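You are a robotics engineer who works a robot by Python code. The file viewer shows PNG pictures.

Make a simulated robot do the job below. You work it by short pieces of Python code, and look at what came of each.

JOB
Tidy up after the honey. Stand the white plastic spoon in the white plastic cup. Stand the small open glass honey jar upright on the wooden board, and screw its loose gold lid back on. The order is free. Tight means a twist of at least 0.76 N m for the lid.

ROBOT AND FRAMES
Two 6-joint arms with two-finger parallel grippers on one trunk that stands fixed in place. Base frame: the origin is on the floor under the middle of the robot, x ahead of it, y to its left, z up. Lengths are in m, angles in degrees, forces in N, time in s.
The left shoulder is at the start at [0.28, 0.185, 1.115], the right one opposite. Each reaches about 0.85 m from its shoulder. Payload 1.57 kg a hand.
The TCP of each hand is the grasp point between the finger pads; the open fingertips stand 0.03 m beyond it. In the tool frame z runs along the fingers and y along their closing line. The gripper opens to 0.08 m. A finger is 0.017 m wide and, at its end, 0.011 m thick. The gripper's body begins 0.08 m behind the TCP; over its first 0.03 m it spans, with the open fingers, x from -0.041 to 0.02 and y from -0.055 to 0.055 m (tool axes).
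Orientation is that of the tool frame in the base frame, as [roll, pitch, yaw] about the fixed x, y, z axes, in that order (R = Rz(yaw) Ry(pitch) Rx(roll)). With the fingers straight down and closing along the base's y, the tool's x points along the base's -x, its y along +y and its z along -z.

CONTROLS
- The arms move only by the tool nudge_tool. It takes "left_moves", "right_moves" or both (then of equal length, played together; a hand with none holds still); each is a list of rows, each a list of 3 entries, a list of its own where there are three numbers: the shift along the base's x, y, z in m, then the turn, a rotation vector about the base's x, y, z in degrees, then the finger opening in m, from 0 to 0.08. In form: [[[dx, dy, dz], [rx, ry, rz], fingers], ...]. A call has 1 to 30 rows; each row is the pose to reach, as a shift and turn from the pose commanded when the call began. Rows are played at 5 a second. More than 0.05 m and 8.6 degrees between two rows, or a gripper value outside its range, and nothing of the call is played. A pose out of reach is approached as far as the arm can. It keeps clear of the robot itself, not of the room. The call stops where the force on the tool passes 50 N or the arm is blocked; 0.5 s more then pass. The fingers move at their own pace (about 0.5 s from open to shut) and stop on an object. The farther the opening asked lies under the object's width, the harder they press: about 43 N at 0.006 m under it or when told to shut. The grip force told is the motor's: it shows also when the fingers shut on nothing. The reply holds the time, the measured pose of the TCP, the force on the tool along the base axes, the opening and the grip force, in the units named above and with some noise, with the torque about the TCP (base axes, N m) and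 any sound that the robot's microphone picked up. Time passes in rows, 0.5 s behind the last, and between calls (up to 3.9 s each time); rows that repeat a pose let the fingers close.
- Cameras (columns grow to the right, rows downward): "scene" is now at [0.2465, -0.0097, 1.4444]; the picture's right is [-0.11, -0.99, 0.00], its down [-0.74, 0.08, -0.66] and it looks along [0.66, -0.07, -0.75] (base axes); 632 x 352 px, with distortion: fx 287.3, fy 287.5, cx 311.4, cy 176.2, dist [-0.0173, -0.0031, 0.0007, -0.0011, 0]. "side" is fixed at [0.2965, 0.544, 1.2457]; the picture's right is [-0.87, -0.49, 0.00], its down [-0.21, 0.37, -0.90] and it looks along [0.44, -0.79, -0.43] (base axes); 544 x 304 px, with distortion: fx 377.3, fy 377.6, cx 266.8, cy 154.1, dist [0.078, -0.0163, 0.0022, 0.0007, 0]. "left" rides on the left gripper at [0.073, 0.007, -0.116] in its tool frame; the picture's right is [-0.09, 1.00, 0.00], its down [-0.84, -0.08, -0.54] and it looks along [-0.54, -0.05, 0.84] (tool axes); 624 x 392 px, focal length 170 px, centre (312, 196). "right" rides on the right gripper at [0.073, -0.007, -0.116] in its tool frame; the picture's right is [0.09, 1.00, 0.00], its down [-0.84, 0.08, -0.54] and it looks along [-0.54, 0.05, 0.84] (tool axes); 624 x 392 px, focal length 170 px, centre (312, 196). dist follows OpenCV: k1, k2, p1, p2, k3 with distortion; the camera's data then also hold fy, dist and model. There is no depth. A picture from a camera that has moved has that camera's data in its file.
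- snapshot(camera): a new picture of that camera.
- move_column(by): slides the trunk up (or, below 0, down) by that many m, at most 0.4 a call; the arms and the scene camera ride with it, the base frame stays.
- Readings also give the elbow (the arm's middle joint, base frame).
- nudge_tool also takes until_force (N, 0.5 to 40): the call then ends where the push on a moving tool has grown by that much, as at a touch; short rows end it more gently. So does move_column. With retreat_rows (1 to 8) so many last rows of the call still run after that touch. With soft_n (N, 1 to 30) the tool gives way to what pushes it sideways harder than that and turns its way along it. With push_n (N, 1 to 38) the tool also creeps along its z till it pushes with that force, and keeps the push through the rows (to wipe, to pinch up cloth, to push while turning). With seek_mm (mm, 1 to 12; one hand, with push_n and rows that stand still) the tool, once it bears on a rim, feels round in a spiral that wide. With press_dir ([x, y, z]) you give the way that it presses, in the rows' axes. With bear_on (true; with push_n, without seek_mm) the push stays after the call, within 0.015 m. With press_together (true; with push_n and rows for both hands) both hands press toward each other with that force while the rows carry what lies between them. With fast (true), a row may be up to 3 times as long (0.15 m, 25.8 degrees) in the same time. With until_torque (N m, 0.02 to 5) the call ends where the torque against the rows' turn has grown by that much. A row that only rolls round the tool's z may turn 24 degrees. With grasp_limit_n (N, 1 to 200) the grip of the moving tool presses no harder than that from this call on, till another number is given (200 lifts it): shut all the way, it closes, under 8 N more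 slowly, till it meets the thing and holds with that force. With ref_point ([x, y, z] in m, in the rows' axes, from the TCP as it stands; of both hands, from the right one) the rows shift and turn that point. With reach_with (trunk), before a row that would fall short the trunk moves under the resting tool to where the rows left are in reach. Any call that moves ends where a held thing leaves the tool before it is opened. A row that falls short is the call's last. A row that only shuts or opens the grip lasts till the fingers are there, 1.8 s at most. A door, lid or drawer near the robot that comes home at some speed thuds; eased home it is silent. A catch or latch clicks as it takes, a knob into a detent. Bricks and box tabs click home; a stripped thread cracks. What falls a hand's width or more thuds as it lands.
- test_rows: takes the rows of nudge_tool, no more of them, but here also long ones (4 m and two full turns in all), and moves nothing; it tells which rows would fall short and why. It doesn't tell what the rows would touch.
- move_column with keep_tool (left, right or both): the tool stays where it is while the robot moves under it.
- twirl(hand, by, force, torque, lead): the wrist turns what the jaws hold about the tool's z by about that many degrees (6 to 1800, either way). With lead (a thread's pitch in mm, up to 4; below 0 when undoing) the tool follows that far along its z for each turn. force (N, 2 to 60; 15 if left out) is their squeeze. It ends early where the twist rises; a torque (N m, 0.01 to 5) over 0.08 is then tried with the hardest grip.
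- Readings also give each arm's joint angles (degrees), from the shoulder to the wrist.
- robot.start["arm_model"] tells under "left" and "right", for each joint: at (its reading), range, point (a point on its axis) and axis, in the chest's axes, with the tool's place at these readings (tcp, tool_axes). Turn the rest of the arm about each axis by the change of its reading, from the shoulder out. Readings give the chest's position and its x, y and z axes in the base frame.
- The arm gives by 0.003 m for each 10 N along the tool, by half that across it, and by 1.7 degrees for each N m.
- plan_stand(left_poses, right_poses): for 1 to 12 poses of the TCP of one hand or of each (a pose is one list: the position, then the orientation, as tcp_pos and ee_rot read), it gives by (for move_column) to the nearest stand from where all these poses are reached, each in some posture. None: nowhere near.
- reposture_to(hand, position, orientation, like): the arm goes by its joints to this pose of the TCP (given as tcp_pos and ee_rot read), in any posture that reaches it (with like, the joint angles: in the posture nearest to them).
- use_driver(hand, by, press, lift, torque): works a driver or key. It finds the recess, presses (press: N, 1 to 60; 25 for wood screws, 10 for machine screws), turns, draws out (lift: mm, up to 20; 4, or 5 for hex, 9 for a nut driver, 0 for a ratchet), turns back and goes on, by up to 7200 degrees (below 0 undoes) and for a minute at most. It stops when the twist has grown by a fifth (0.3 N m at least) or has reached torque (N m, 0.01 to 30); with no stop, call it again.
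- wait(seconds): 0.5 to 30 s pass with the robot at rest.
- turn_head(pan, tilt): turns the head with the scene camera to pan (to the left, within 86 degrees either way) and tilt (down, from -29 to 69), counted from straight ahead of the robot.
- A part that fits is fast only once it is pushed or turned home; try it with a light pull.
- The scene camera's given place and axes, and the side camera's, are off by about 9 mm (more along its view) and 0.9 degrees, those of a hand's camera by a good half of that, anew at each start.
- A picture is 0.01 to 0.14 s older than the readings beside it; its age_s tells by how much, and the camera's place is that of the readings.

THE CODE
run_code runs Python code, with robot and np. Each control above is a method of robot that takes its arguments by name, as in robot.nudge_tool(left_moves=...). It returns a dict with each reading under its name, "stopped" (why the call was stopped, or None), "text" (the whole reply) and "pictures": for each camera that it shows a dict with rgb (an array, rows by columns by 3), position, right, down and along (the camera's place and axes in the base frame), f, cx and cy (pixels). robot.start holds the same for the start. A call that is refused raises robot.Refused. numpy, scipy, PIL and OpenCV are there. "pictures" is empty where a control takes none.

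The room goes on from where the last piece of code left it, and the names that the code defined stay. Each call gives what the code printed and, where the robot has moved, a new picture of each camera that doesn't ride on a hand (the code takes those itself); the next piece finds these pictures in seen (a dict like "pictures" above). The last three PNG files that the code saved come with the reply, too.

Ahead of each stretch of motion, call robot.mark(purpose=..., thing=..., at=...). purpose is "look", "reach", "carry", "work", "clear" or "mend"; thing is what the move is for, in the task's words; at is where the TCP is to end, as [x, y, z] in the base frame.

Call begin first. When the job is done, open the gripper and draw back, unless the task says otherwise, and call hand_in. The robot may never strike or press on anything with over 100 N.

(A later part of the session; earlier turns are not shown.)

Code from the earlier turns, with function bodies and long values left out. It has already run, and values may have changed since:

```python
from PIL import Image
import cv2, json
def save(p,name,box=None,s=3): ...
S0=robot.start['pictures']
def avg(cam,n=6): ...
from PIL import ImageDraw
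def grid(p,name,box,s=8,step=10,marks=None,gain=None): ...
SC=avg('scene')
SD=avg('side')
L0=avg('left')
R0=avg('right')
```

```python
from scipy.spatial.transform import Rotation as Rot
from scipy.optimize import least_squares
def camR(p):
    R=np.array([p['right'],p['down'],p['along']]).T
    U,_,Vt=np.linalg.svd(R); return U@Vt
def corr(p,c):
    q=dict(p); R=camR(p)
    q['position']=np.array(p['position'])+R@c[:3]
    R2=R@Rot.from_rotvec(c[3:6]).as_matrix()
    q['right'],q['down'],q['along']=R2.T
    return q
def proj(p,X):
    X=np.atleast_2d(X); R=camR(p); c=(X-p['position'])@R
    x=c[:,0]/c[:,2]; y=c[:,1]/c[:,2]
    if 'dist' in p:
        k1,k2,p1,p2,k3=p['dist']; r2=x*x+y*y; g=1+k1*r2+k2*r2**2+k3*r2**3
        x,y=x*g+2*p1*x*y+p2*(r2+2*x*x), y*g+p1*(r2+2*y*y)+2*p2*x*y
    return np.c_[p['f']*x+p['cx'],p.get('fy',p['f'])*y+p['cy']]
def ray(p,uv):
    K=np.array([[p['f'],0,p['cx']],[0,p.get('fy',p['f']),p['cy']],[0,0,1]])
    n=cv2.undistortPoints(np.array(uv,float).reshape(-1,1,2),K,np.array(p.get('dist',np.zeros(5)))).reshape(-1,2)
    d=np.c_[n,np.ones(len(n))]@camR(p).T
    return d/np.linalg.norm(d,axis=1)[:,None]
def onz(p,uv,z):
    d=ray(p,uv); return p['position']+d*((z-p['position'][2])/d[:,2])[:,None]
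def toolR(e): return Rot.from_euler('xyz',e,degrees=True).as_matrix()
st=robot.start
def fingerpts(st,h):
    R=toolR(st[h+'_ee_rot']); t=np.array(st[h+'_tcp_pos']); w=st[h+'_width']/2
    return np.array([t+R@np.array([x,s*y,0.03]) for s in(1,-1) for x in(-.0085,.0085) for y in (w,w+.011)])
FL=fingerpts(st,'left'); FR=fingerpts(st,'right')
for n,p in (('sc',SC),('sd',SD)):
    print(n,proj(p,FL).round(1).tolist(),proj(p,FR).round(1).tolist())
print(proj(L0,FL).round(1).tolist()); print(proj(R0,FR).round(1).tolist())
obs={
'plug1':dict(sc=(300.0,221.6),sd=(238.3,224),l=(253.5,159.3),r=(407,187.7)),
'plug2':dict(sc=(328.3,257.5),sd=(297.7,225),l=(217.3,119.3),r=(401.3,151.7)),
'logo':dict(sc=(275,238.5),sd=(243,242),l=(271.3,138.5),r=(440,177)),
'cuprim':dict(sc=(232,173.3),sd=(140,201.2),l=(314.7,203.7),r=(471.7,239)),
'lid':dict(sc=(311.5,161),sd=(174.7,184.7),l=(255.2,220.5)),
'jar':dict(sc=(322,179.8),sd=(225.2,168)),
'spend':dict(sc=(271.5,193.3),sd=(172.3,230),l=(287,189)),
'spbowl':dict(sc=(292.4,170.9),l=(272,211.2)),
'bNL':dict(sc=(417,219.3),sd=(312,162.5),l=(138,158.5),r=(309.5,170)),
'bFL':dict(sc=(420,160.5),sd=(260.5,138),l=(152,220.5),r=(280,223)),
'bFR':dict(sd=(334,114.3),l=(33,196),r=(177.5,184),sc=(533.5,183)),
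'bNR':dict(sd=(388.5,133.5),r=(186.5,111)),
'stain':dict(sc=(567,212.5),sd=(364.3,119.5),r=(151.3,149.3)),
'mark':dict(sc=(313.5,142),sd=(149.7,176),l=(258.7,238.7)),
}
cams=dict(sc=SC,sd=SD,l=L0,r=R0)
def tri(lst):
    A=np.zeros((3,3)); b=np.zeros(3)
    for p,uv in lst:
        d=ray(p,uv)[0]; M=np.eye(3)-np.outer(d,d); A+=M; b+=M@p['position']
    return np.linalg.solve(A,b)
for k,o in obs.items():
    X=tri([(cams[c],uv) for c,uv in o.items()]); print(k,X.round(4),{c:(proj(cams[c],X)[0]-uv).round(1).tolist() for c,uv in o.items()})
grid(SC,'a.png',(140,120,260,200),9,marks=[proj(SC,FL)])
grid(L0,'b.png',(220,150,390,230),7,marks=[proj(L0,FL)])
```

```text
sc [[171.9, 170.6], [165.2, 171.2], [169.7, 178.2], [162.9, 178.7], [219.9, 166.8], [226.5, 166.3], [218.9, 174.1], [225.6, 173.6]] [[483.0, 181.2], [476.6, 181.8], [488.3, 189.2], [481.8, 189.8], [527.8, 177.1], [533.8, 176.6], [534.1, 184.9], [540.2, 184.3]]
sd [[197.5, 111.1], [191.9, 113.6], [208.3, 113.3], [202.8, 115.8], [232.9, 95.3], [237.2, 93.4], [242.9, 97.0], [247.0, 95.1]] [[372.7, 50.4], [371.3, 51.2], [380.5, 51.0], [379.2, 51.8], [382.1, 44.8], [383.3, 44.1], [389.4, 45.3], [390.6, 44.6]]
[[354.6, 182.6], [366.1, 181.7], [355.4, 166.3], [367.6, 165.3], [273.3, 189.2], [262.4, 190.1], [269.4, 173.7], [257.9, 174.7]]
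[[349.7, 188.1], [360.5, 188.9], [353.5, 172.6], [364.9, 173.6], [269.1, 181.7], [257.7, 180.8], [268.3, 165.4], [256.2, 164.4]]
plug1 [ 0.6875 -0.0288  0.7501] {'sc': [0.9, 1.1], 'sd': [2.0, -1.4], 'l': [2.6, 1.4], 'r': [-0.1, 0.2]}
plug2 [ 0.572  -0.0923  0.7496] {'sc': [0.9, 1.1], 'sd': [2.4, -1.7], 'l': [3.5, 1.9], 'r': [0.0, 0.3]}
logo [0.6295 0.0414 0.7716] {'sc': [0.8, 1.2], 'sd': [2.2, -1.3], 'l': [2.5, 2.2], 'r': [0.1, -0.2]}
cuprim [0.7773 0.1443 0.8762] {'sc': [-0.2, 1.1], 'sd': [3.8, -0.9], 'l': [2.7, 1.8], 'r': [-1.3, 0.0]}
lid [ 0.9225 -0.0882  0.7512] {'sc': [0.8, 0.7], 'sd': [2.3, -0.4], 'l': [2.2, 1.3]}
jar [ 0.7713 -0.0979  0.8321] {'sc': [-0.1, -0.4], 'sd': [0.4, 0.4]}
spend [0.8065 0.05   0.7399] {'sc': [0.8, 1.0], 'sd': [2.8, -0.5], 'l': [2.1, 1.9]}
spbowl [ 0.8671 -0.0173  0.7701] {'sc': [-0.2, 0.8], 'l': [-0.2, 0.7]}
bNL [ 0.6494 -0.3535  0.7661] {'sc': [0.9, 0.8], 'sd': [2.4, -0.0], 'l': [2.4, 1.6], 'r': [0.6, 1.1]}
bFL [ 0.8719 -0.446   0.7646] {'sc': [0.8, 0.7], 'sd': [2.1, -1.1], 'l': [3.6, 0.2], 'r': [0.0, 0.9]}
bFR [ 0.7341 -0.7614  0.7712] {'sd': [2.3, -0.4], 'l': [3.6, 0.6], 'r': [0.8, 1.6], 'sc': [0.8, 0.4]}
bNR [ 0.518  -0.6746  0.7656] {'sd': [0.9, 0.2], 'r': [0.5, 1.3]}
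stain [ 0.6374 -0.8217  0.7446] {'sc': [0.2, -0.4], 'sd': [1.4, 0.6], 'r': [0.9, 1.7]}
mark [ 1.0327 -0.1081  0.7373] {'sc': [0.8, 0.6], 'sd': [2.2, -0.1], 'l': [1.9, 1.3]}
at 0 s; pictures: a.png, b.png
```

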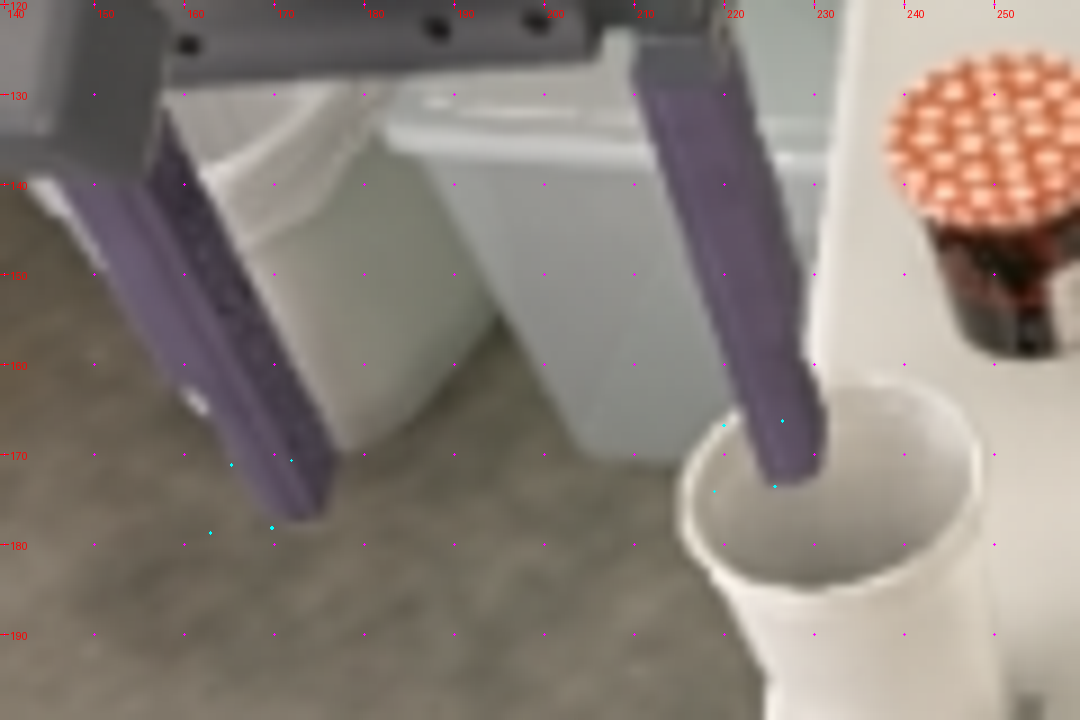

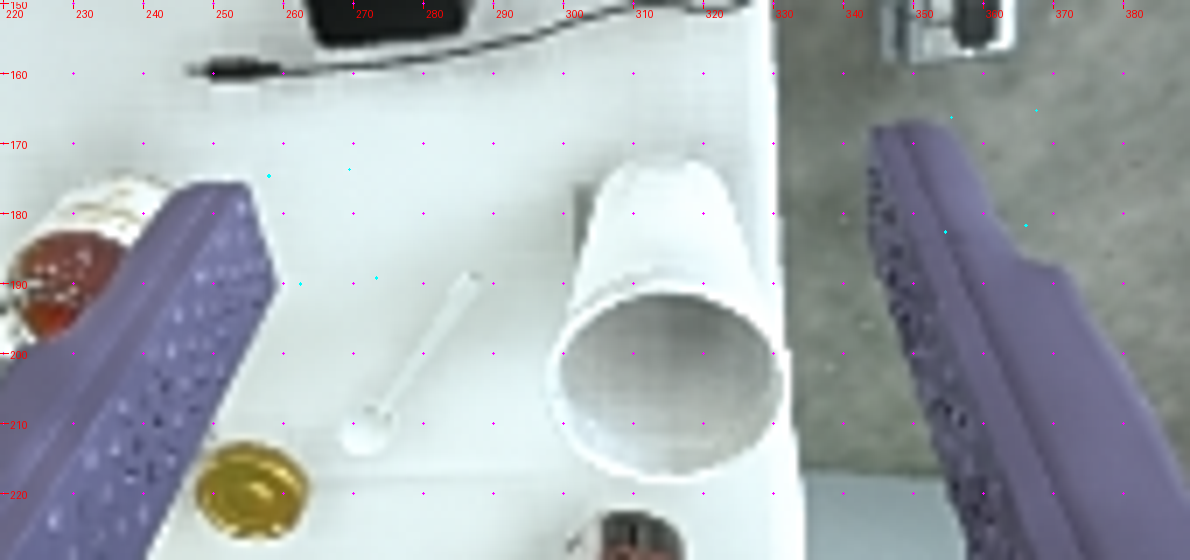

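```python
known=[('l',FL[0],(343.3,184)),('l',FL[2],(343.7,167.3)),('l',FL[4],(259.2,190.3)),('l',FL[6],(254.7,175.5)),
('r',FR[0],(351,189)),('r',FR[2],(354,174)),('r',FR[4],(269.5,181)),('r',FR[6],(268.5,165)),
('sc',FL[0],(177.3,170)),('sc',FL[2],(175.3,177.2)),('sc',FL[6],(224,173.7)),('sc',FL[5],(231.5,166)),
('sc',FR[1],(477,182)),('sc',FR[3],(482,190)),('sc',FR[4],(527.5,178)),('sc',FR[6],(533.3,185.5)),
('sd',FL[1],(191.5,112.5)),('sd',FL[2],(207,112.5)),('sd',FL[4],(232.7,94.5)),('sd',FL[6],(242.7,96)),
('sd',FR[1],(370,50)),('sd',FR[2],(379.3,50)),('sd',FR[6],(388.5,44.5))]
names=list(obs); cn=['sc','sd','l','r']
sig={'sc':(.006,.010,.010),'sd':(.006,.010,.010),'l':(.005,.006,.007),'r':(.005,.006,.007)}
def res(x):
    C={c:corr(cams[c],x[6*i:6*i+6]) for i,c in enumerate(cn)}
    P=x[24:].reshape(-1,3); r=[]
    for i,c in enumerate(cn):
        a,b,g=sig[c]; r+=list(x[6*i:6*i+6]/np.array([a,a,b,g,g,g]))
    for k,X in zip(names,P):
        for c,uv in obs[k].items(): r+=list((proj(C[c],X)[0]-uv)/(0.9 if k[0]=='b' or k=='cuprim' else 0.4))
    for c,X,uv in known: r+=list((proj(C[c],X)[0]-uv)/0.7)
    r.append((P[names.index('stain'),2]-P[names.index('mark'),2])/0.001)
    return np.array(r)
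x0=np.r_[np.zeros(24),np.concatenate([tri([(cams[c],uv) for c,uv in obs[k].items()]) for k in names])]
s=least_squares(res,x0,x_scale=0.01)
print(s.cost,len(s.fun))
CC={c:s.x[6*i:6*i+6] for i,c in enumerate(cn)}
for c in cn: print(c,(CC[c][:3]*1000).round(1),np.degrees(CC[c][3:]).round(2))
PT=dict(zip(names,s.x[24:].reshape(-1,3)))
cov=np.linalg.inv(s.jac.T@s.jac); sd=np.sqrt(np.diag(cov))[24:].reshape(-1,3)
C={c:corr(cams[c],CC[c]) for c in cn}
for (k,X),e in zip(PT.items(),sd): print(k,X.round(4),(e*1000).round(1),{c:(proj(C[c],X)[0]-uv).round(1).tolist() for c,uv in obs[k].items()})
```

```text
25.755592402972173 163
sc [-3.  -4.1 -8.3] [-0.55 -0.22 -0.27]
sd [ 0.2 -0.9 -3.6] [-0.3   0.1   0.01]
l [11.  -3.   4.5] [-0.49  0.35 -0.05]
r [-1.8 -0.7 -0.8] [-0.19  0.45 -0.29]
plug1 [ 0.6877 -0.0215  0.746 ] [1.6 1.1 2.2] {'sc': [0.4, 0.2], 'sd': [-0.4, -0.1], 'l': [-0.1, -0.2], 'r': [0.2, -0.0]}
plug2 [ 0.5725 -0.0863  0.7432] [1.4 1.1 1.9] {'sc': [0.1, -0.0], 'sd': [-0.0, 0.0], 'l': [0.1, -0.3], 'r': [0.0, 0.3]}
logo [0.6289 0.0491 0.7685] [1.4 1.  2. ] {'sc': [0.4, -0.0], 'sd': [-0.2, 0.2], 'l': [-0.2, 0.2], 'r': [0.4, -0.2]}
cuprim [0.7753 0.1532 0.8765] [2.2 1.4 2.4] {'sc': [-0.5, 0.3], 'sd': [0.7, -0.1], 'l': [0.8, 0.8], 'r': [-0.5, -0.1]}
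lid [ 0.9202 -0.0784  0.7506] [3.2 1.9 3.4] {'sc': [0.1, 0.1], 'sd': [0.0, -0.0], 'l': [0.2, 0.1]}
jar [ 0.7659 -0.0916  0.8327] [2.  1.5 2.3] {'sc': [-0.1, -0.2], 'sd': [0.1, 0.1]}
spend [0.8037 0.0597 0.7407] [2.4 1.4 3. ] {'sc': [0.0, 0.0], 'sd': [0.3, 0.1], 'l': [0.3, 0.4]}
spbowl [ 0.8893 -0.0108  0.7423] [5.3 1.8 6.3] {'sc': [-0.0, 0.1], 'l': [-0.0, 0.1]}
bNL [ 0.6535 -0.3523  0.756 ] [2.2 2.5 3.2] {'sc': [-0.2, 0.3], 'sd': [-0.2, 1.3], 'l': [-1.1, 0.4], 'r': [0.2, 0.7]}
bFL [ 0.8768 -0.4437  0.7576] [3.8 3.7 4.1] {'sc': [0.4, 0.3], 'sd': [-0.2, -0.9], 'l': [0.6, -0.6], 'r': [-0.1, 0.1]}
bFR [ 0.7429 -0.7714  0.7572] [3.6 6.2 4.7] {'sd': [-0.2, 0.3], 'l': [-0.2, -0.0], 'r': [-0.0, 0.5], 'sc': [-0.0, 0.4]}
bNR [ 0.5185 -0.6776  0.7593] [2.5 5.3 5.2] {'sd': [-0.4, -0.1], 'r': [-0.0, -0.3]}
stain [ 0.6389 -0.8259  0.7382] [2.4 5.7 3.9] {'sc': [-0.3, -0.1], 'sd': [0.2, 0.1], 'r': [-0.2, -0.1]}
mark [ 1.0285 -0.0971  0.7381] [4.2 2.1 3.9] {'sc': [0.0, 0.0], 'sd': [0.0, -0.1], 'l': [0.1, -0.0]}
at 0 s; pictures: none, as the robot has not moved
```

```python
def circ(c,z,r,n=40):
    a=np.linspace(0,2*np.pi,n,endpoint=False); return np.c_[c[0]+r*np.cos(a),c[1]+r*np.sin(a),np.full(n,z)]
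ZT=0.7395
J=PT['jar']; Ld=PT['lid']; Cu=PT['cuprim']
model=[circ(J,J[2],.0265),circ(J,ZT+.004,.034),circ(J,0.803,.034),circ(Ld,ZT,.028),circ(Ld,ZT+.013,.028),circ(Cu,Cu[2],.045),circ(Cu,ZT,.030)]
grid(C['sc'],'a.png',(260,145,345,215),14,marks=[proj(C['sc'],m) for m in model])
grid(C['sd'],'b.png',(105,155,255,280),8,marks=[proj(C['sd'],m) for m in model])
grid(C['l'],'c.png',(240,165,340,235),13,marks=[proj(C['l'],m) for m in model],gain=(150,255))
print(onz(C['sc'],[(296,168),(289,174.5),(271.2,193.6)],0.745),onz(C['l'],[(270,214.3),(274.3,208),(287.3,188.5)],0.745))
```

```text
[[ 0.8990858  -0.02364535  0.745     ]
 [ 0.87253377  0.00124209  0.745     ]
 [ 0.79936584  0.06044245  0.745     ]] [[ 0.90026013 -0.01997389  0.745     ]
 [ 0.87329496  0.00165332  0.745     ]
 [ 0.7977421   0.06115914  0.745     ]]
at 0 s; pictures: a.png, b.png, c.png
```

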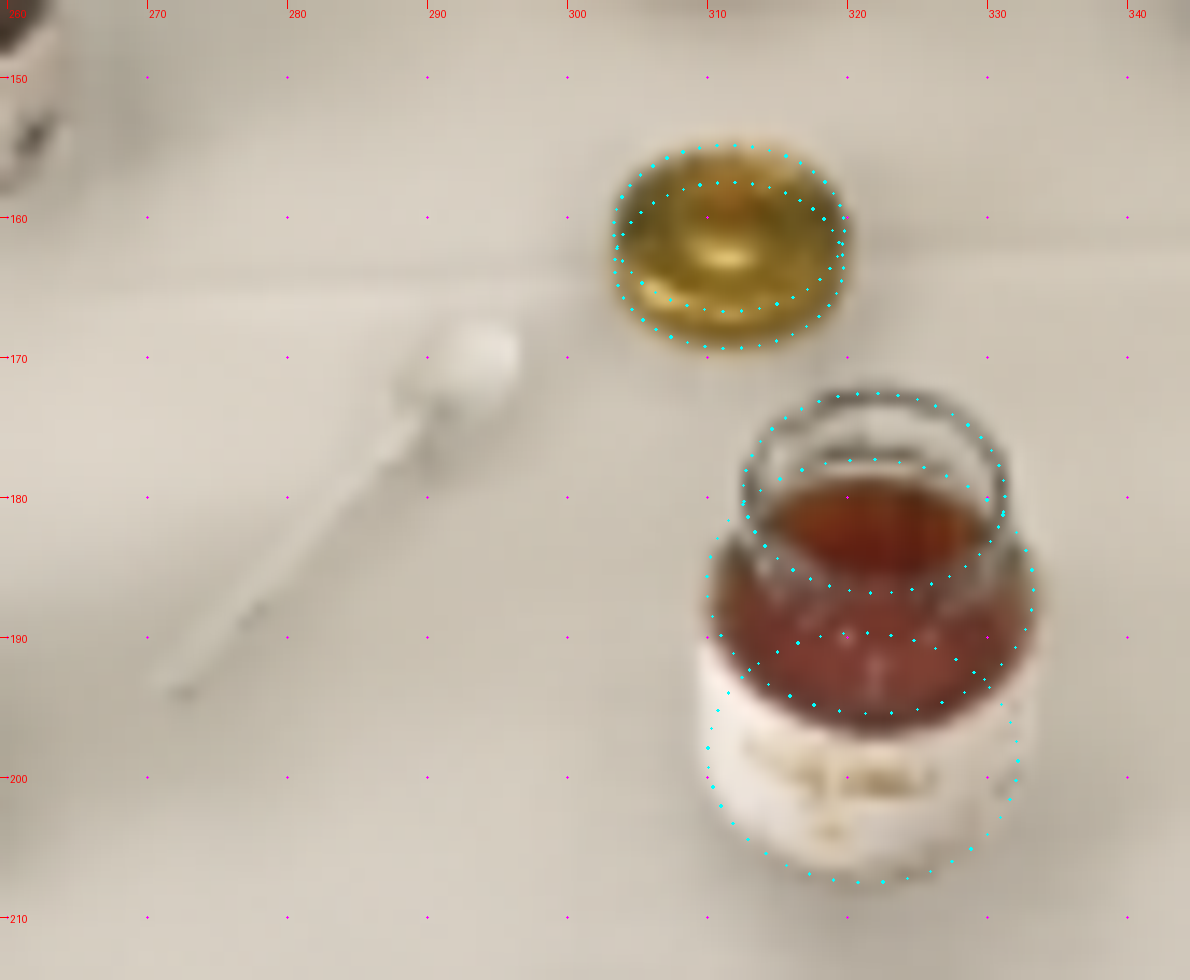

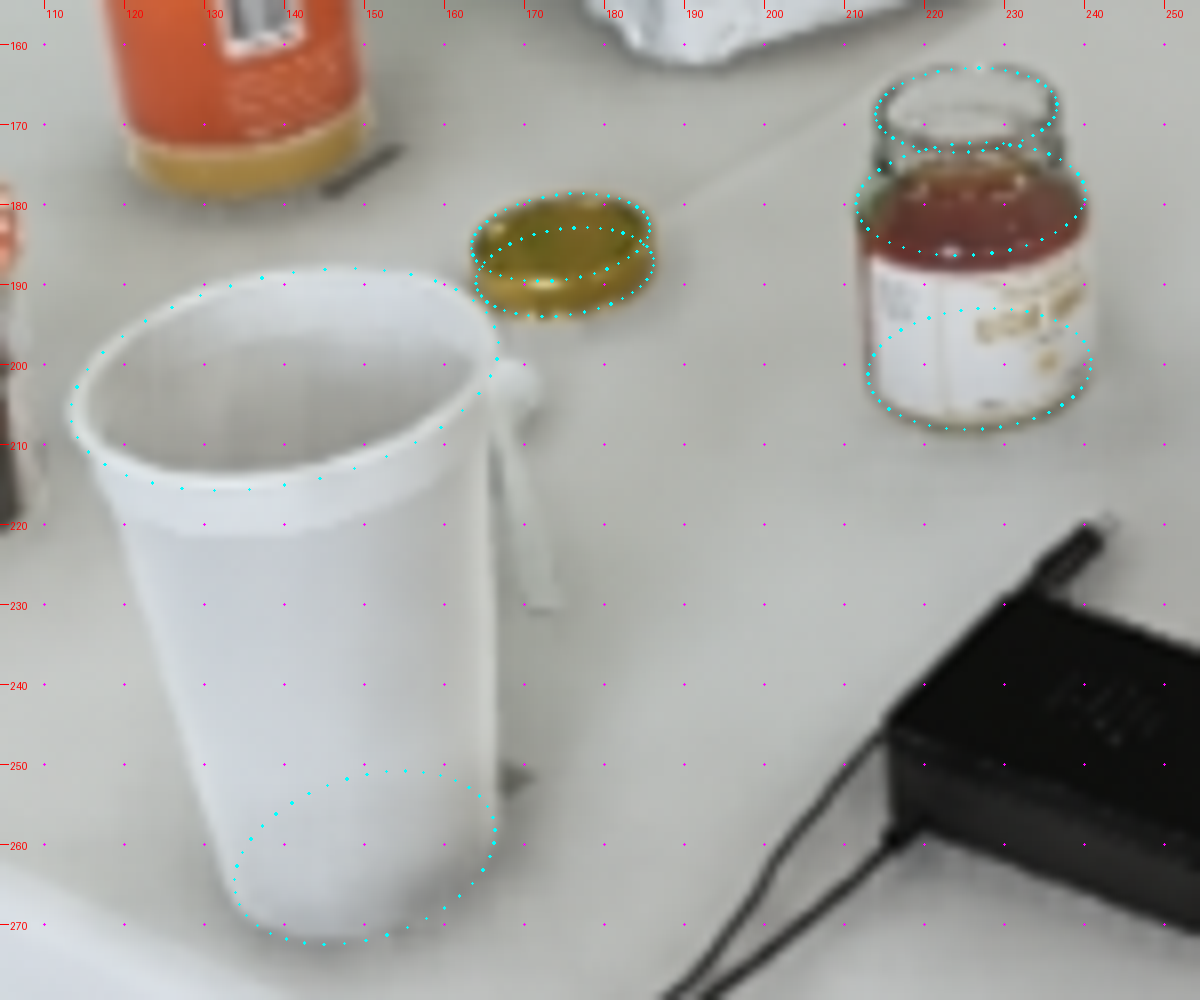

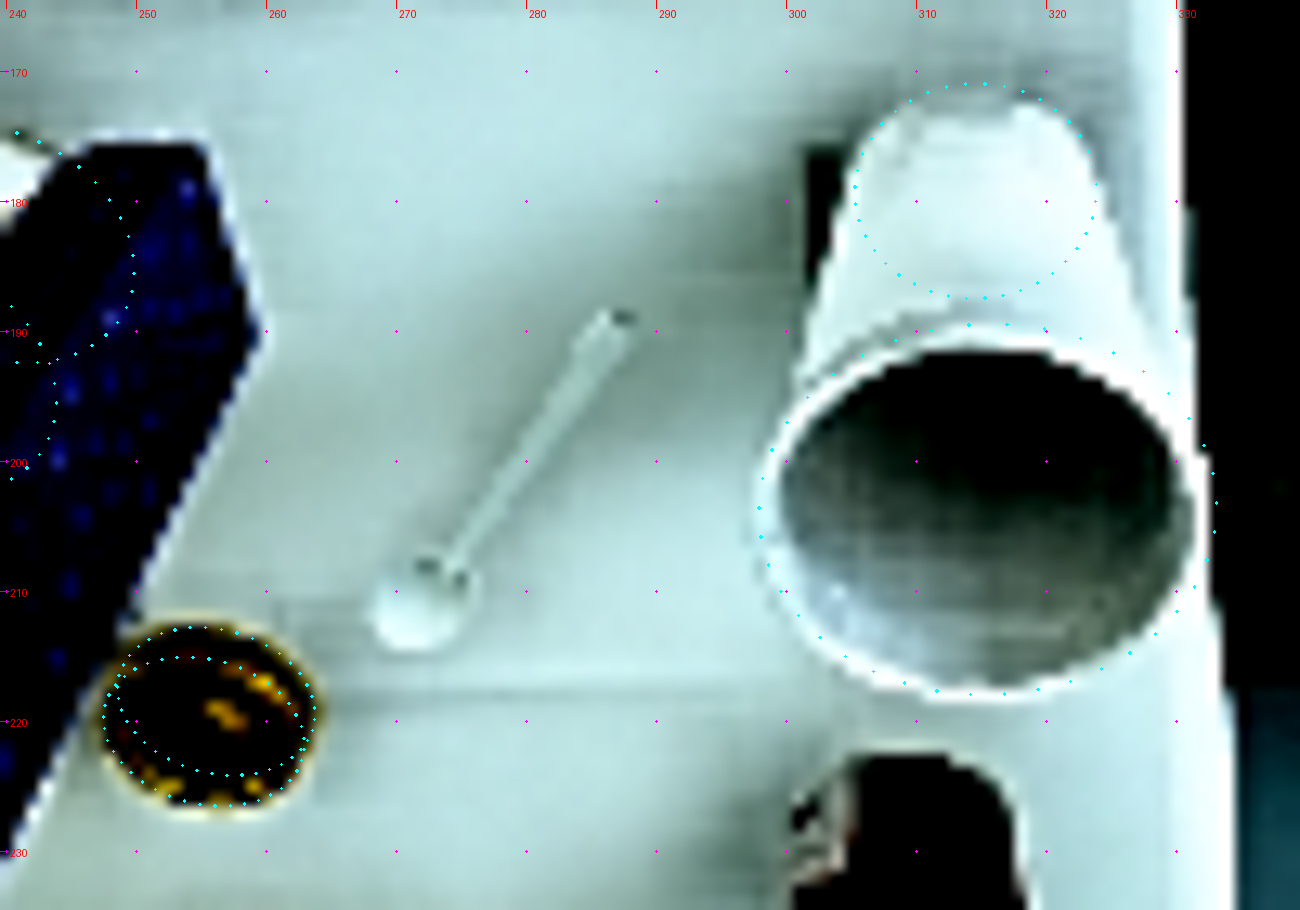

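```python
AM=robot.start['arm_model']; ST=dict(robot.start)
def fk(h,q,chest=None,pts=False):
    m=AM[h]; R=np.eye(3); t=np.zeros(3); P=[]
    for i in range(7):
        ax=np.array(m['axis'][i]); p=np.array(m['point'][i]); P.append(R@p+t)
        if np.linalg.norm(ax)<.5: continue
        Ri=Rot.from_rotvec(ax/np.linalg.norm(ax)*np.radians(q[i]-m['at'][i])).as_matrix()
        t=R@(p-Ri@p)+t; R=R@Ri
    c=np.array(ST['chest position'] if chest is None else chest)
    T=np.array(m['tool_axes']).T; U,_,Vt=np.linalg.svd(T)
    out=(R@np.array(m['tcp'])+t+c, R@U@Vt)
    return out+(np.array(P)+c,) if pts else out
def ik(h,p,R,q0):
    idx=[0,1,3,4,5,6]; rg=np.array(AM[h]['range'])[idx]
    def f(x):
        q=np.zeros(7); q[idx]=x; a,b=fk(h,q)
        return np.r_[(a-p)*1000,np.degrees(Rot.from_matrix(b@R.T).as_rotvec())*3,(x-np.array(q0)[idx])*0.002]
    s=least_squares(f,np.clip(np.array(q0,float)[idx],rg[:,0]+.1,rg[:,1]-.1),bounds=(rg[:,0],rg[:,1]))
    q=np.zeros(7); q[idx]=s.x; return q,np.linalg.norm(s.fun[:6])
def Rz(a): return Rot.from_euler('z',a,degrees=True).as_matrix()
def Ry(a): return Rot.from_euler('y',a,degrees=True).as_matrix()
RD=np.diag([-1.,1,-1])
def ori(h,tilt): # fingers lean by tilt from straight down toward heading h; camera on the side opposite to h
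    return Rz(h)@Ry(-tilt)@RD
u=np.array([0.10,-0.082,0]); u/=np.linalg.norm(u); hs=np.degrees(np.arctan2(-u[1],-u[0])); print(hs)
g=np.array([0.802,0.060,0])+0.022*u
ql=ST['left_joint angles']; qr=ST['right_joint angles']
q1,e=ik('left',np.r_[g[:2],0.771],ori(hs,0),[-14,60,60,0,70,0,150]); print(q1.round(1),e)
for h in (0,15,30):
    R=ori(h,68); tip=np.r_[Cu[:2]+0.022*np.array([np.cos(np.radians(h)),np.sin(np.radians(h))]),0.868]
    q2,e=ik('left',tip-0.03*R[:,2],R,[-5,50,0,120,0,-50,0]); print(h,q2.round(1),e)
for h in (-15,-22):
    R=ori(h,62); q3,e=ik('left',np.r_[J[:2],0.787]-0.015*R[:,2],R,[-35,50,0,120,0,-50,0]); print(h,q3.round(1),e,fk('left',q3,pts=True)[2][[3,5]].round(3))
for t in (10,12,14):
  for h in (10,170):
    R=ori(h,t if h<90 else -t); q4,e=ik('right',np.r_[Ld[:2],0.746]-0.026*R[:,2],R,[-10,80,0,40,0,60,0 if h<90 else 160]); print(t,h,q4.round(1),round(e,2))
print(robot.plan_stand(right_poses=[[0.92,-0.078,0.772,180,0,180]]))
grid(C['sc'],'a.png',(110,60,240,185),8)
grid(C['sc'],'b.png',(470,60,632,195),7)
print(onz(C['l'],[(256,121),(279,117),(286,153),(265,156)],0.7685).round(3))
print(tri([(C['sc'],(311,103.8)),(C['sd'],(128.8,127)),(C['l'],(254,277))]),tri([(C['sc'],(251,135)),(C['sd'],(85,186)),(C['l'],(309,245))]))
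```

```text
140.64824737373527
[-14.5  73.2   0.   61.3  -0.   45.5 155.1] 0.00015216808159189632
0 [ -6.5  58.3   0.  131.6   6.1 -77.8   1.1] 7.656634100403858e-05
15 [-16.8  58.2   0.  128.   30.7 -73.3   3.4] 9.38521560302367e-05
30 [-24.2  58.7   0.  120.2  54.5 -67.4  -0.9] 0.00014236271171545278
-15 [-3.820e+01  7.040e+01  0.000e+00  1.092e+02  2.330e+01 -6.170e+01
 -1.000e-01] 7.647199480521746e-05 [[ 0.532 -0.014  1.191]
 [ 0.561 -0.037  0.9  ]]
-22 [-34.2  70.2   0.  110.9  12.1 -63.1   0.3] 5.518744754338896e-05 [[ 0.545  0.004  1.192]
 [ 0.569 -0.012  0.9  ]]
10 10 [-9.4 87.6  0.  29.1  0.1 53.3 -0.7] 0.0
10 170 [ -5.4  76.8   0.   56.4  20.2  30.3 172. ] 50.76
12 10 [-9.4 83.9  0.  37.6  0.2 46.5 -0.7] 0.0
12 170 [ -5.8  75.8   0.   59.1  20.6  26.9 172. ] 48.7
14 10 [-9.4 81.4  0.  43.8  0.2 40.9 -0.8] 0.0
14 170 [ -6.1  75.    0.   61.7  21.1  23.4 172. ] 46.7
{'stopped': None, 'text': 'by: None', 'by': None, 'pictures': {}}
[[0.583 0.021 0.768]
 [0.579 0.08  0.768]
 [0.671 0.082 0.768]
 [0.674 0.022 0.768]]
[ 1.0731585  -0.09170174  0.87605608] [0.98485991 0.11581706 0.82786456]
at 0 s; pictures: scene, side, a.png, b.png
```

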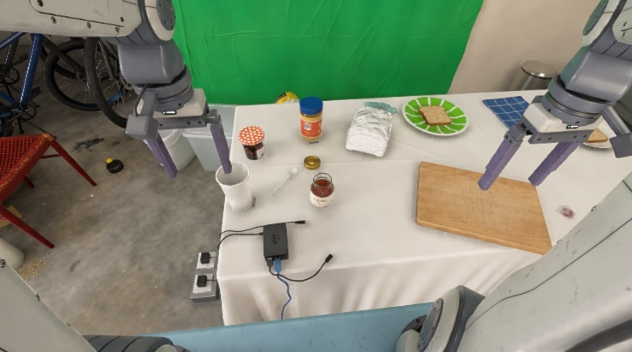

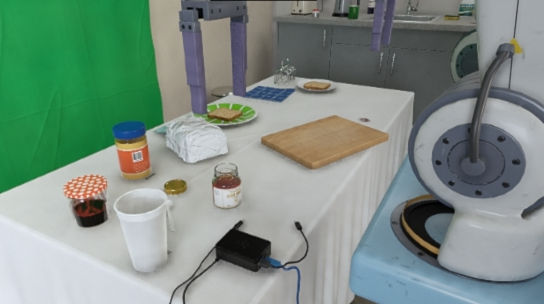

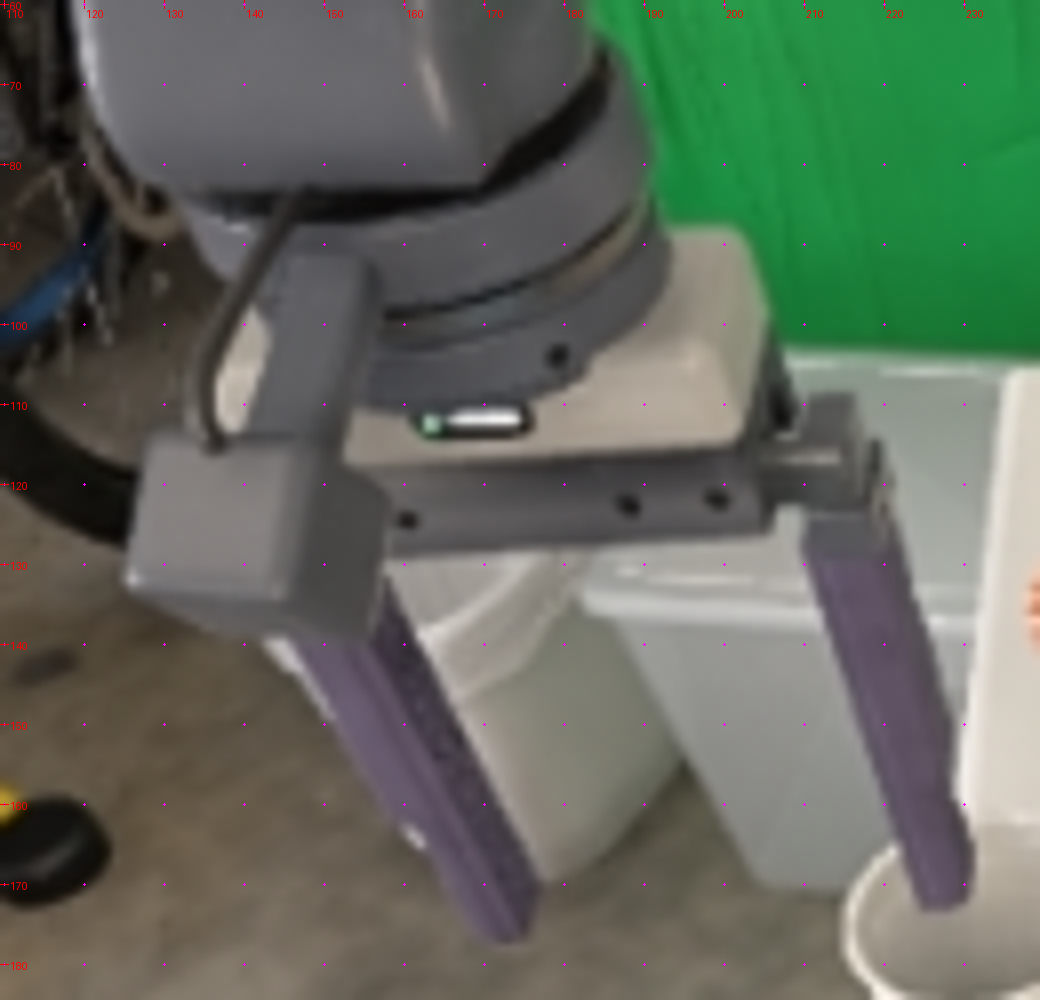

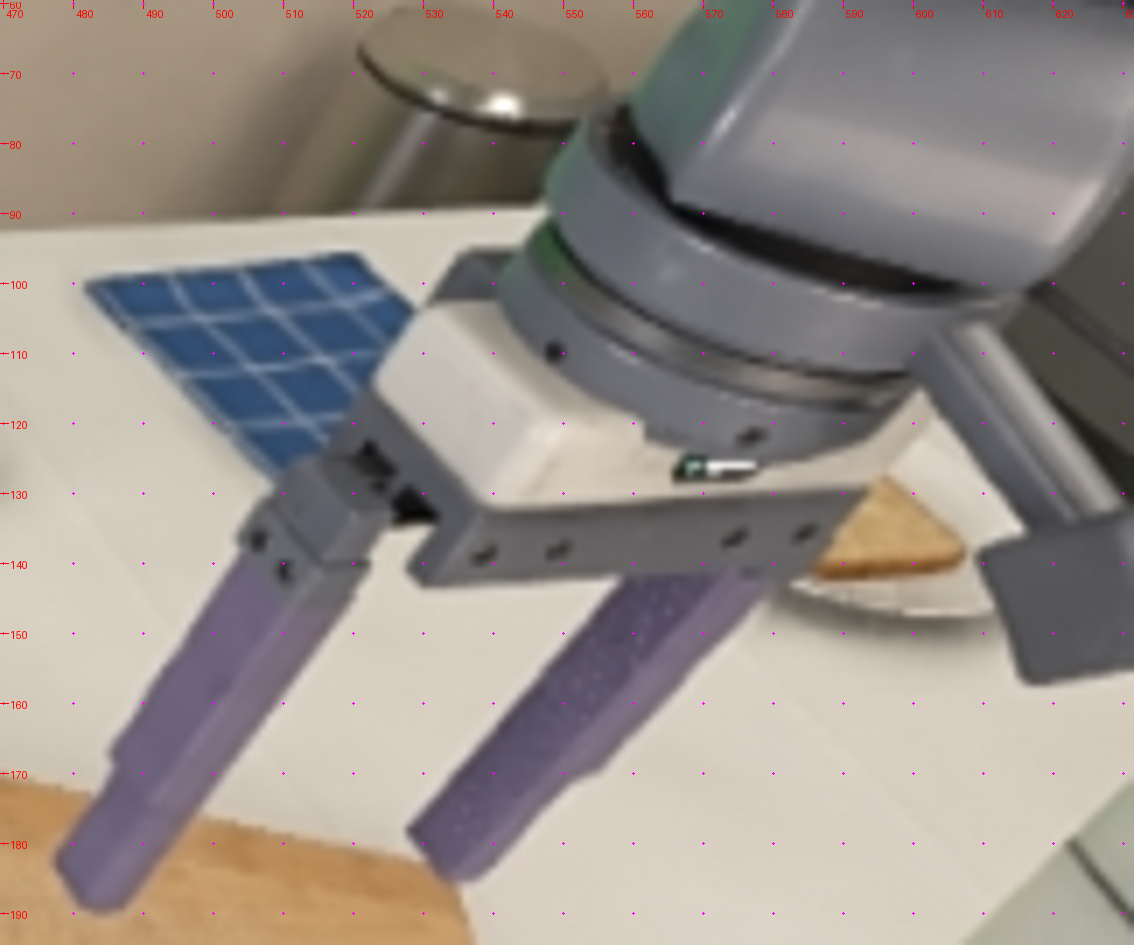

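```python
from scipy.spatial.transform import Slerp
CMD={h:[np.array(ST[h+'_tcp_pos'],float),toolR(ST[h+'_ee_rot']),0.08] for h in('left','right')}
def bez(P,s):
    P=[np.array(p,float) for p in P]
    while len(P)>1: P=[a*(1-s)+b*s for a,b in zip(P,P[1:])]
    return P[0]
def ss(s,a=0,b=1):
    t=np.clip((s-a)/(b-a),0,1); return t*t*(3-2*t)
def slerp(Ra,Rb,s): return Rot.from_rotvec(Rot.from_matrix(Rb@Ra.T).as_rotvec()*s).as_matrix()@Ra
def plan(fs,v=0.035,w=8.0,nmin=2):
    S=np.linspace(0,1,201); c=np.zeros(200)
    for h,f in fs.items():
        Q=[f(s) for s in S]
        c=np.maximum(c,[max(np.linalg.norm(b[0]-a[0])/v,np.degrees(Rot.from_matrix(b[1]@a[1].T).magnitude())/w,1e-6) for a,b in zip(Q,Q[1:])])
    L=np.r_[0,np.cumsum(c)]; n=nmin
    while True:
        k=np.arange(n); wt=np.minimum(1,np.minimum(k+1,n-k)*0.4)
        if wt.sum()>=L[-1]: break
        n+=1
    sv=np.interp(np.cumsum(wt)/wt.sum()*L[-1],L,S)
    return {h:[f(s) for s in sv] for h,f in fs.items()}
def torows(h,poses):
    p0,R0,_=CMD[h]
    return [[(p-p0).round(5).tolist(),np.degrees(Rot.from_matrix(R@R0.T).as_rotvec()).round(3).tolist(),round(float(f),4)] for p,R,f in poses]
def show(r,hs=('left','right')):
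    print('t',r.get('time'),'stopped',r['stopped'],'chest',r.get('chest position'))
    for h in hs: print(h,*[f"{k}={r[h+'_'+k]}" for k in('tcp_pos','ee_rot','wrist_force','ft_torque','width','gripper_force','joint angles')])
    ex={k:v for k,v in r.items() if k not in robot.start and k!='pictures'}
    if ex: print(ex)
def test(pl): return robot.test_rows(**{h+'_moves':torows(h,p) for h,p in pl.items()})['text']
def go(pl,**kw):
    global ST
    r=robot.nudge_tool(**{h+'_moves':torows(h,p) for h,p in pl.items()},**kw); ST=r
    for h,p in pl.items():
        if r['stopped']: CMD[h]=[np.array(r[h+'_tcp_pos'],float),toolR(r[h+'_ee_rot']),p[-1][2]]
        else: CMD[h]=list(p[-1])
    show(r,list(pl)); return r
p0,R0,_=CMD['left']; pre=np.r_[g[:2],0.825]; Rs=ori(hs,0)
f=lambda s:(bez([p0,np.r_[0.76,0.05,1.08],np.r_[g[:2],0.98],pre],s),slerp(R0,Rs,min(1,s/0.9)),0.08-0.05*ss(s,0.2,0.7))
pl=plan({'left':f}); print(len(pl['left']),test(pl))
print([(round(np.linalg.norm(p[:2]-Cu[:2]),3),round(p[2],3)) for p,_,_ in pl['left']])
robot.mark(purpose='reach',thing='white plastic spoon',at=[float(g[0]),float(g[1]),0.771])
r=go(pl); print(r['text']); print(r['pictures'].keys())
L1=avg('left'); SC1=avg('scene'); SD1=avg('side'); ST1=r
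sp=np.array([np.r_[g[:2],0.743]+u*t for t in np.arange(-0.02,0.111,0.01)])
l1=corr(L1,CC['l'])
grid(l1,'a.png',(0,0,624,392),2,50,marks=[proj(l1,m) for m in model]+[proj(l1,sp)])
grid(l1,'b.png',(230,50,390,230),6,10,marks=[proj(l1,sp),proj(l1,fingerpts(r,'left'))],gain=(100,255))
```

```text
21 every row is in reach
[(np.float64(0.175), np.float64(1.116)), (np.float64(0.157), np.float64(1.111)), (np.float64(0.137), np.float64(1.104)), (np.float64(0.121), np.float64(1.096)), (np.float64(0.108), np.float64(1.086)), (np.float64(0.098), np.float64(1.076)), (np.float64(0.092), np.float64(1.066)), (np.float64(0.089), np.float64(1.054)), (np.float64(0.089), np.float64(1.041)), (np.float64(0.091), np.float64(1.028)), (np.float64(0.094), np.float64(1.013)), (np.float64(0.097), np.float64(0.998)), (np.float64(0.101), np.float64(0.982)), (np.float64(0.104), np.float64(0.965)), (np.float64(0.107), np.float64(0.947)), (np.float64(0.11), np.float64(0.928)), (np.float64(0.112), np.float64(0.909)), (np.float64(0.114), np.float64(0.888)), (np.float64(0.115), np.float64(0.866)), (np.float64(0.116), np.float64(0.839)), (np.float64(0.116), np.float64(0.825))]
t 4.8 stopped None chest [0.2794, 0.0003, 1.1139]
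left tcp_pos=[0.8202, 0.0448, 0.8244] ee_rot=[179.7, 0.2, -39.4] wrist_force=[1.0, 0.0, -1.1] ft_torque=[0.0, -0.01, -0.01] width=0.0315 gripper_force=0.0 joint angles=[-14.5, 66.4, 0.0, 64.5, 0.1, 49.3, 155.0]
{"left joints allow a turn about the tool's z of": [320.0, -10.0]}
time: 4.8
left_tcp_pos: [0.8202, 0.0448, 0.8244]
left_ee_rot: [179.7, 0.2, -39.4]
left_wrist_force: [1.0, 0.0, -1.1]
left_ft_torque: [0.0, -0.01, -0.01]
left_width: 0.0315
left_gripper_force: 0.0
left_joint angles: [-14.5, 66.4, 0.0, 64.5, 0.1, 49.3, 155.0]
left_elbow: [0.5873, 0.1041, 1.2124]
right_tcp_pos: [0.5082, -0.3618, 1.121]
right_ee_rot: [-179.9, -0.1, -180.0]
right_wrist_force: [-0.2, 0.5, 0.4]
right_ft_torque: [-0.03, 0.02, -0.02]
right_width: 0.08
right_gripper_force: 0.1
right_joint angles: [37.5, -4.2, 0.0, 120.7, 0.0, 63.5, -37.5]
right_elbow: [0.2881, -0.191, 1.4445]
left joints allow a turn about the tool's z of: [320.0, -10.0]
trunk travel left (down, up): [-0.71, 0.28]
chest position: [0.2794, 0.0003, 1.1139]
chest axes: [[1.0, 0.0, -0.0001], [0.0, 1.0, 0.0], [0.0001, 0.0, 1.0]]
head pan, tilt: [-6.3, 48.4]
dict_keys([])
at 5 s; pictures: scene, side, a.png, b.png
```

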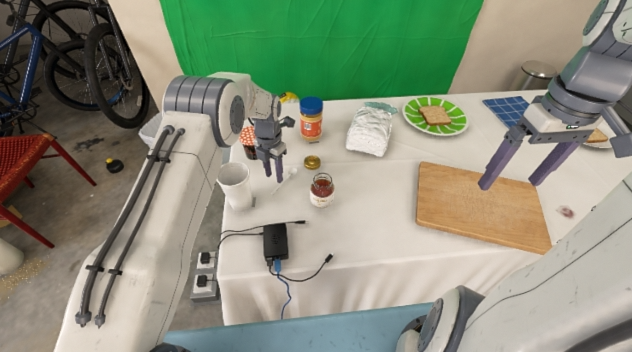

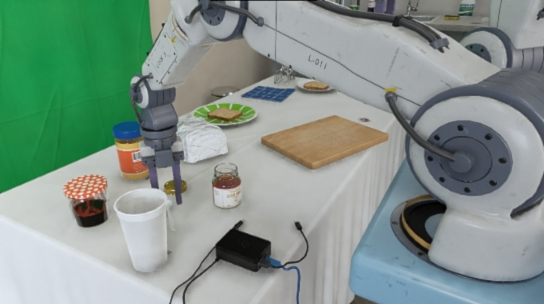

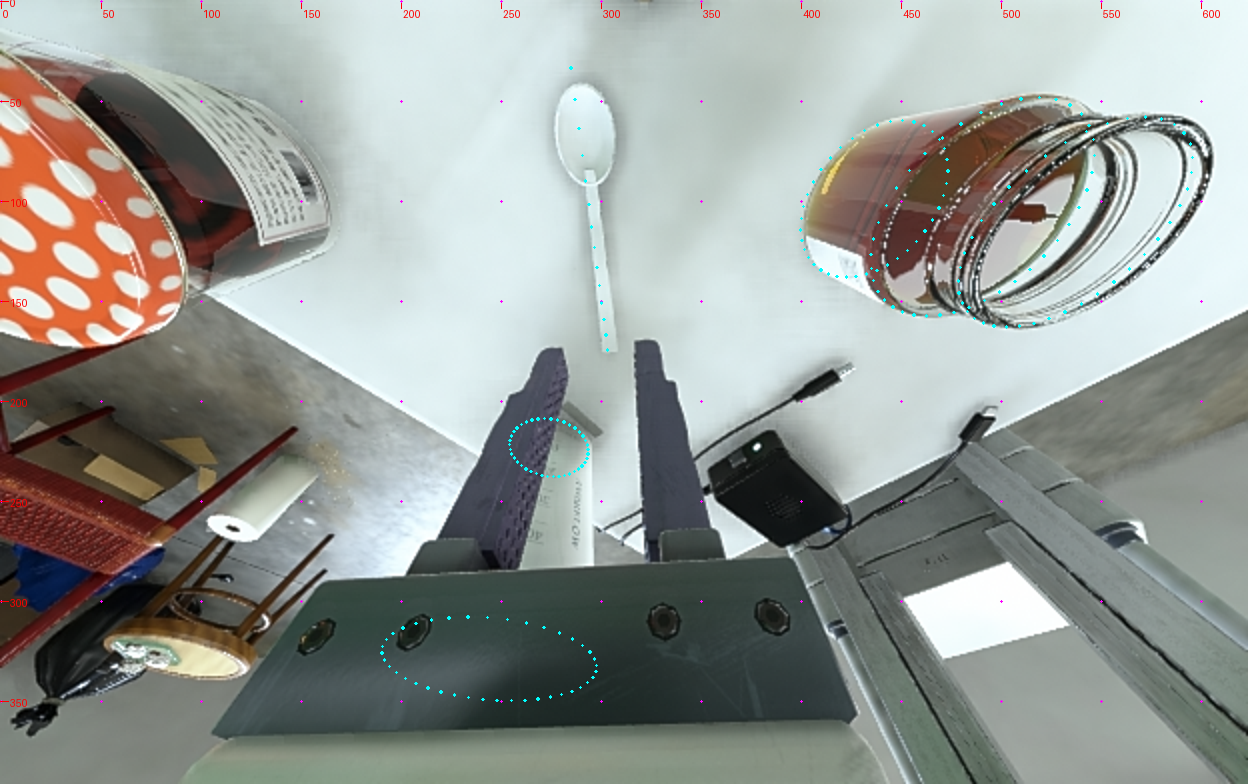

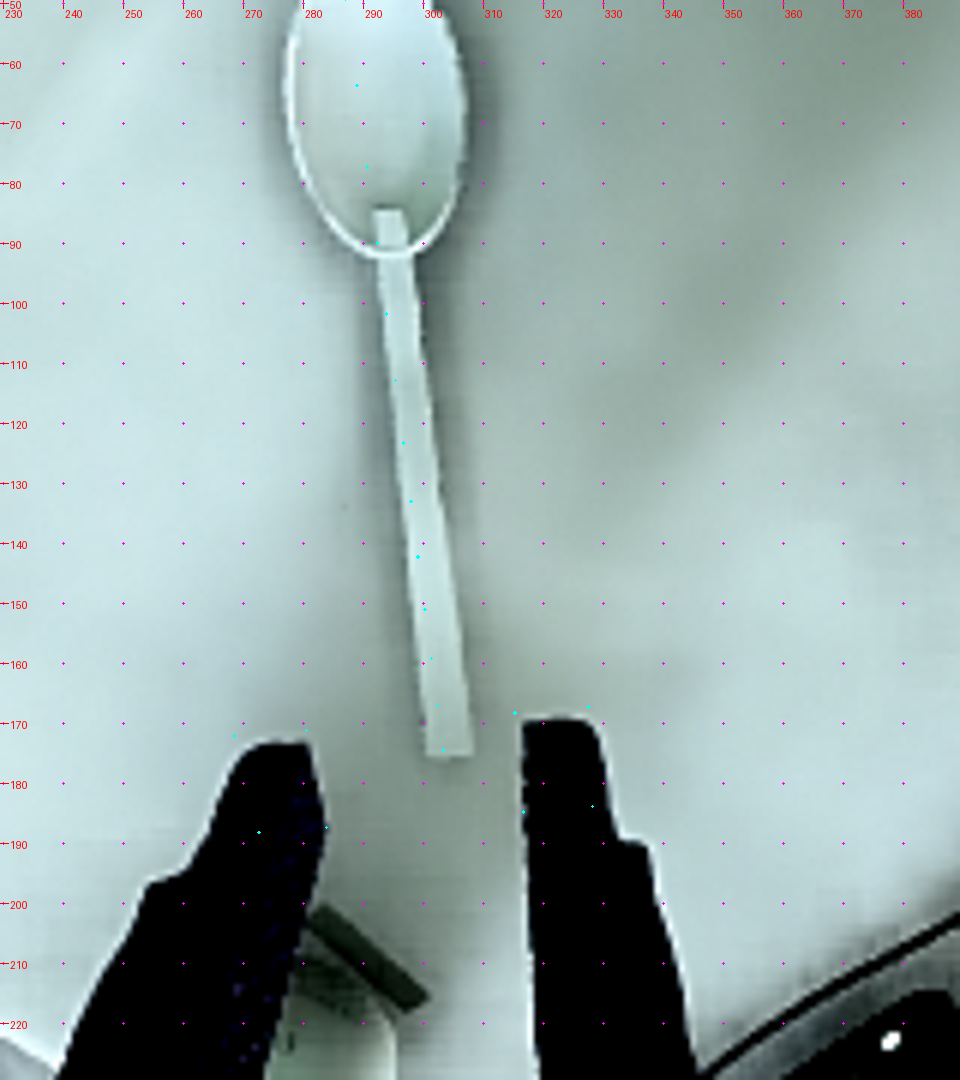

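```python
grid(l1,'a.png',(340,170,510,280),8,10,marks=[proj(l1,np.array([PT[k] for k in('plug1','plug2','logo')]))])
grid(l1,'b.png',(390,35,615,175),6,10,marks=[proj(l1,m) for m in model[:3]])
sd1=corr(SD1,CC['sd']); sc1=corr(SC1,CC['sc'])
grid(sd1,'c.png',(120,130,220,240),9,10,marks=[proj(sd1,fingerpts(r,'left'))])
```

```text
at 5 s; pictures: a.png, b.png, c.png
```

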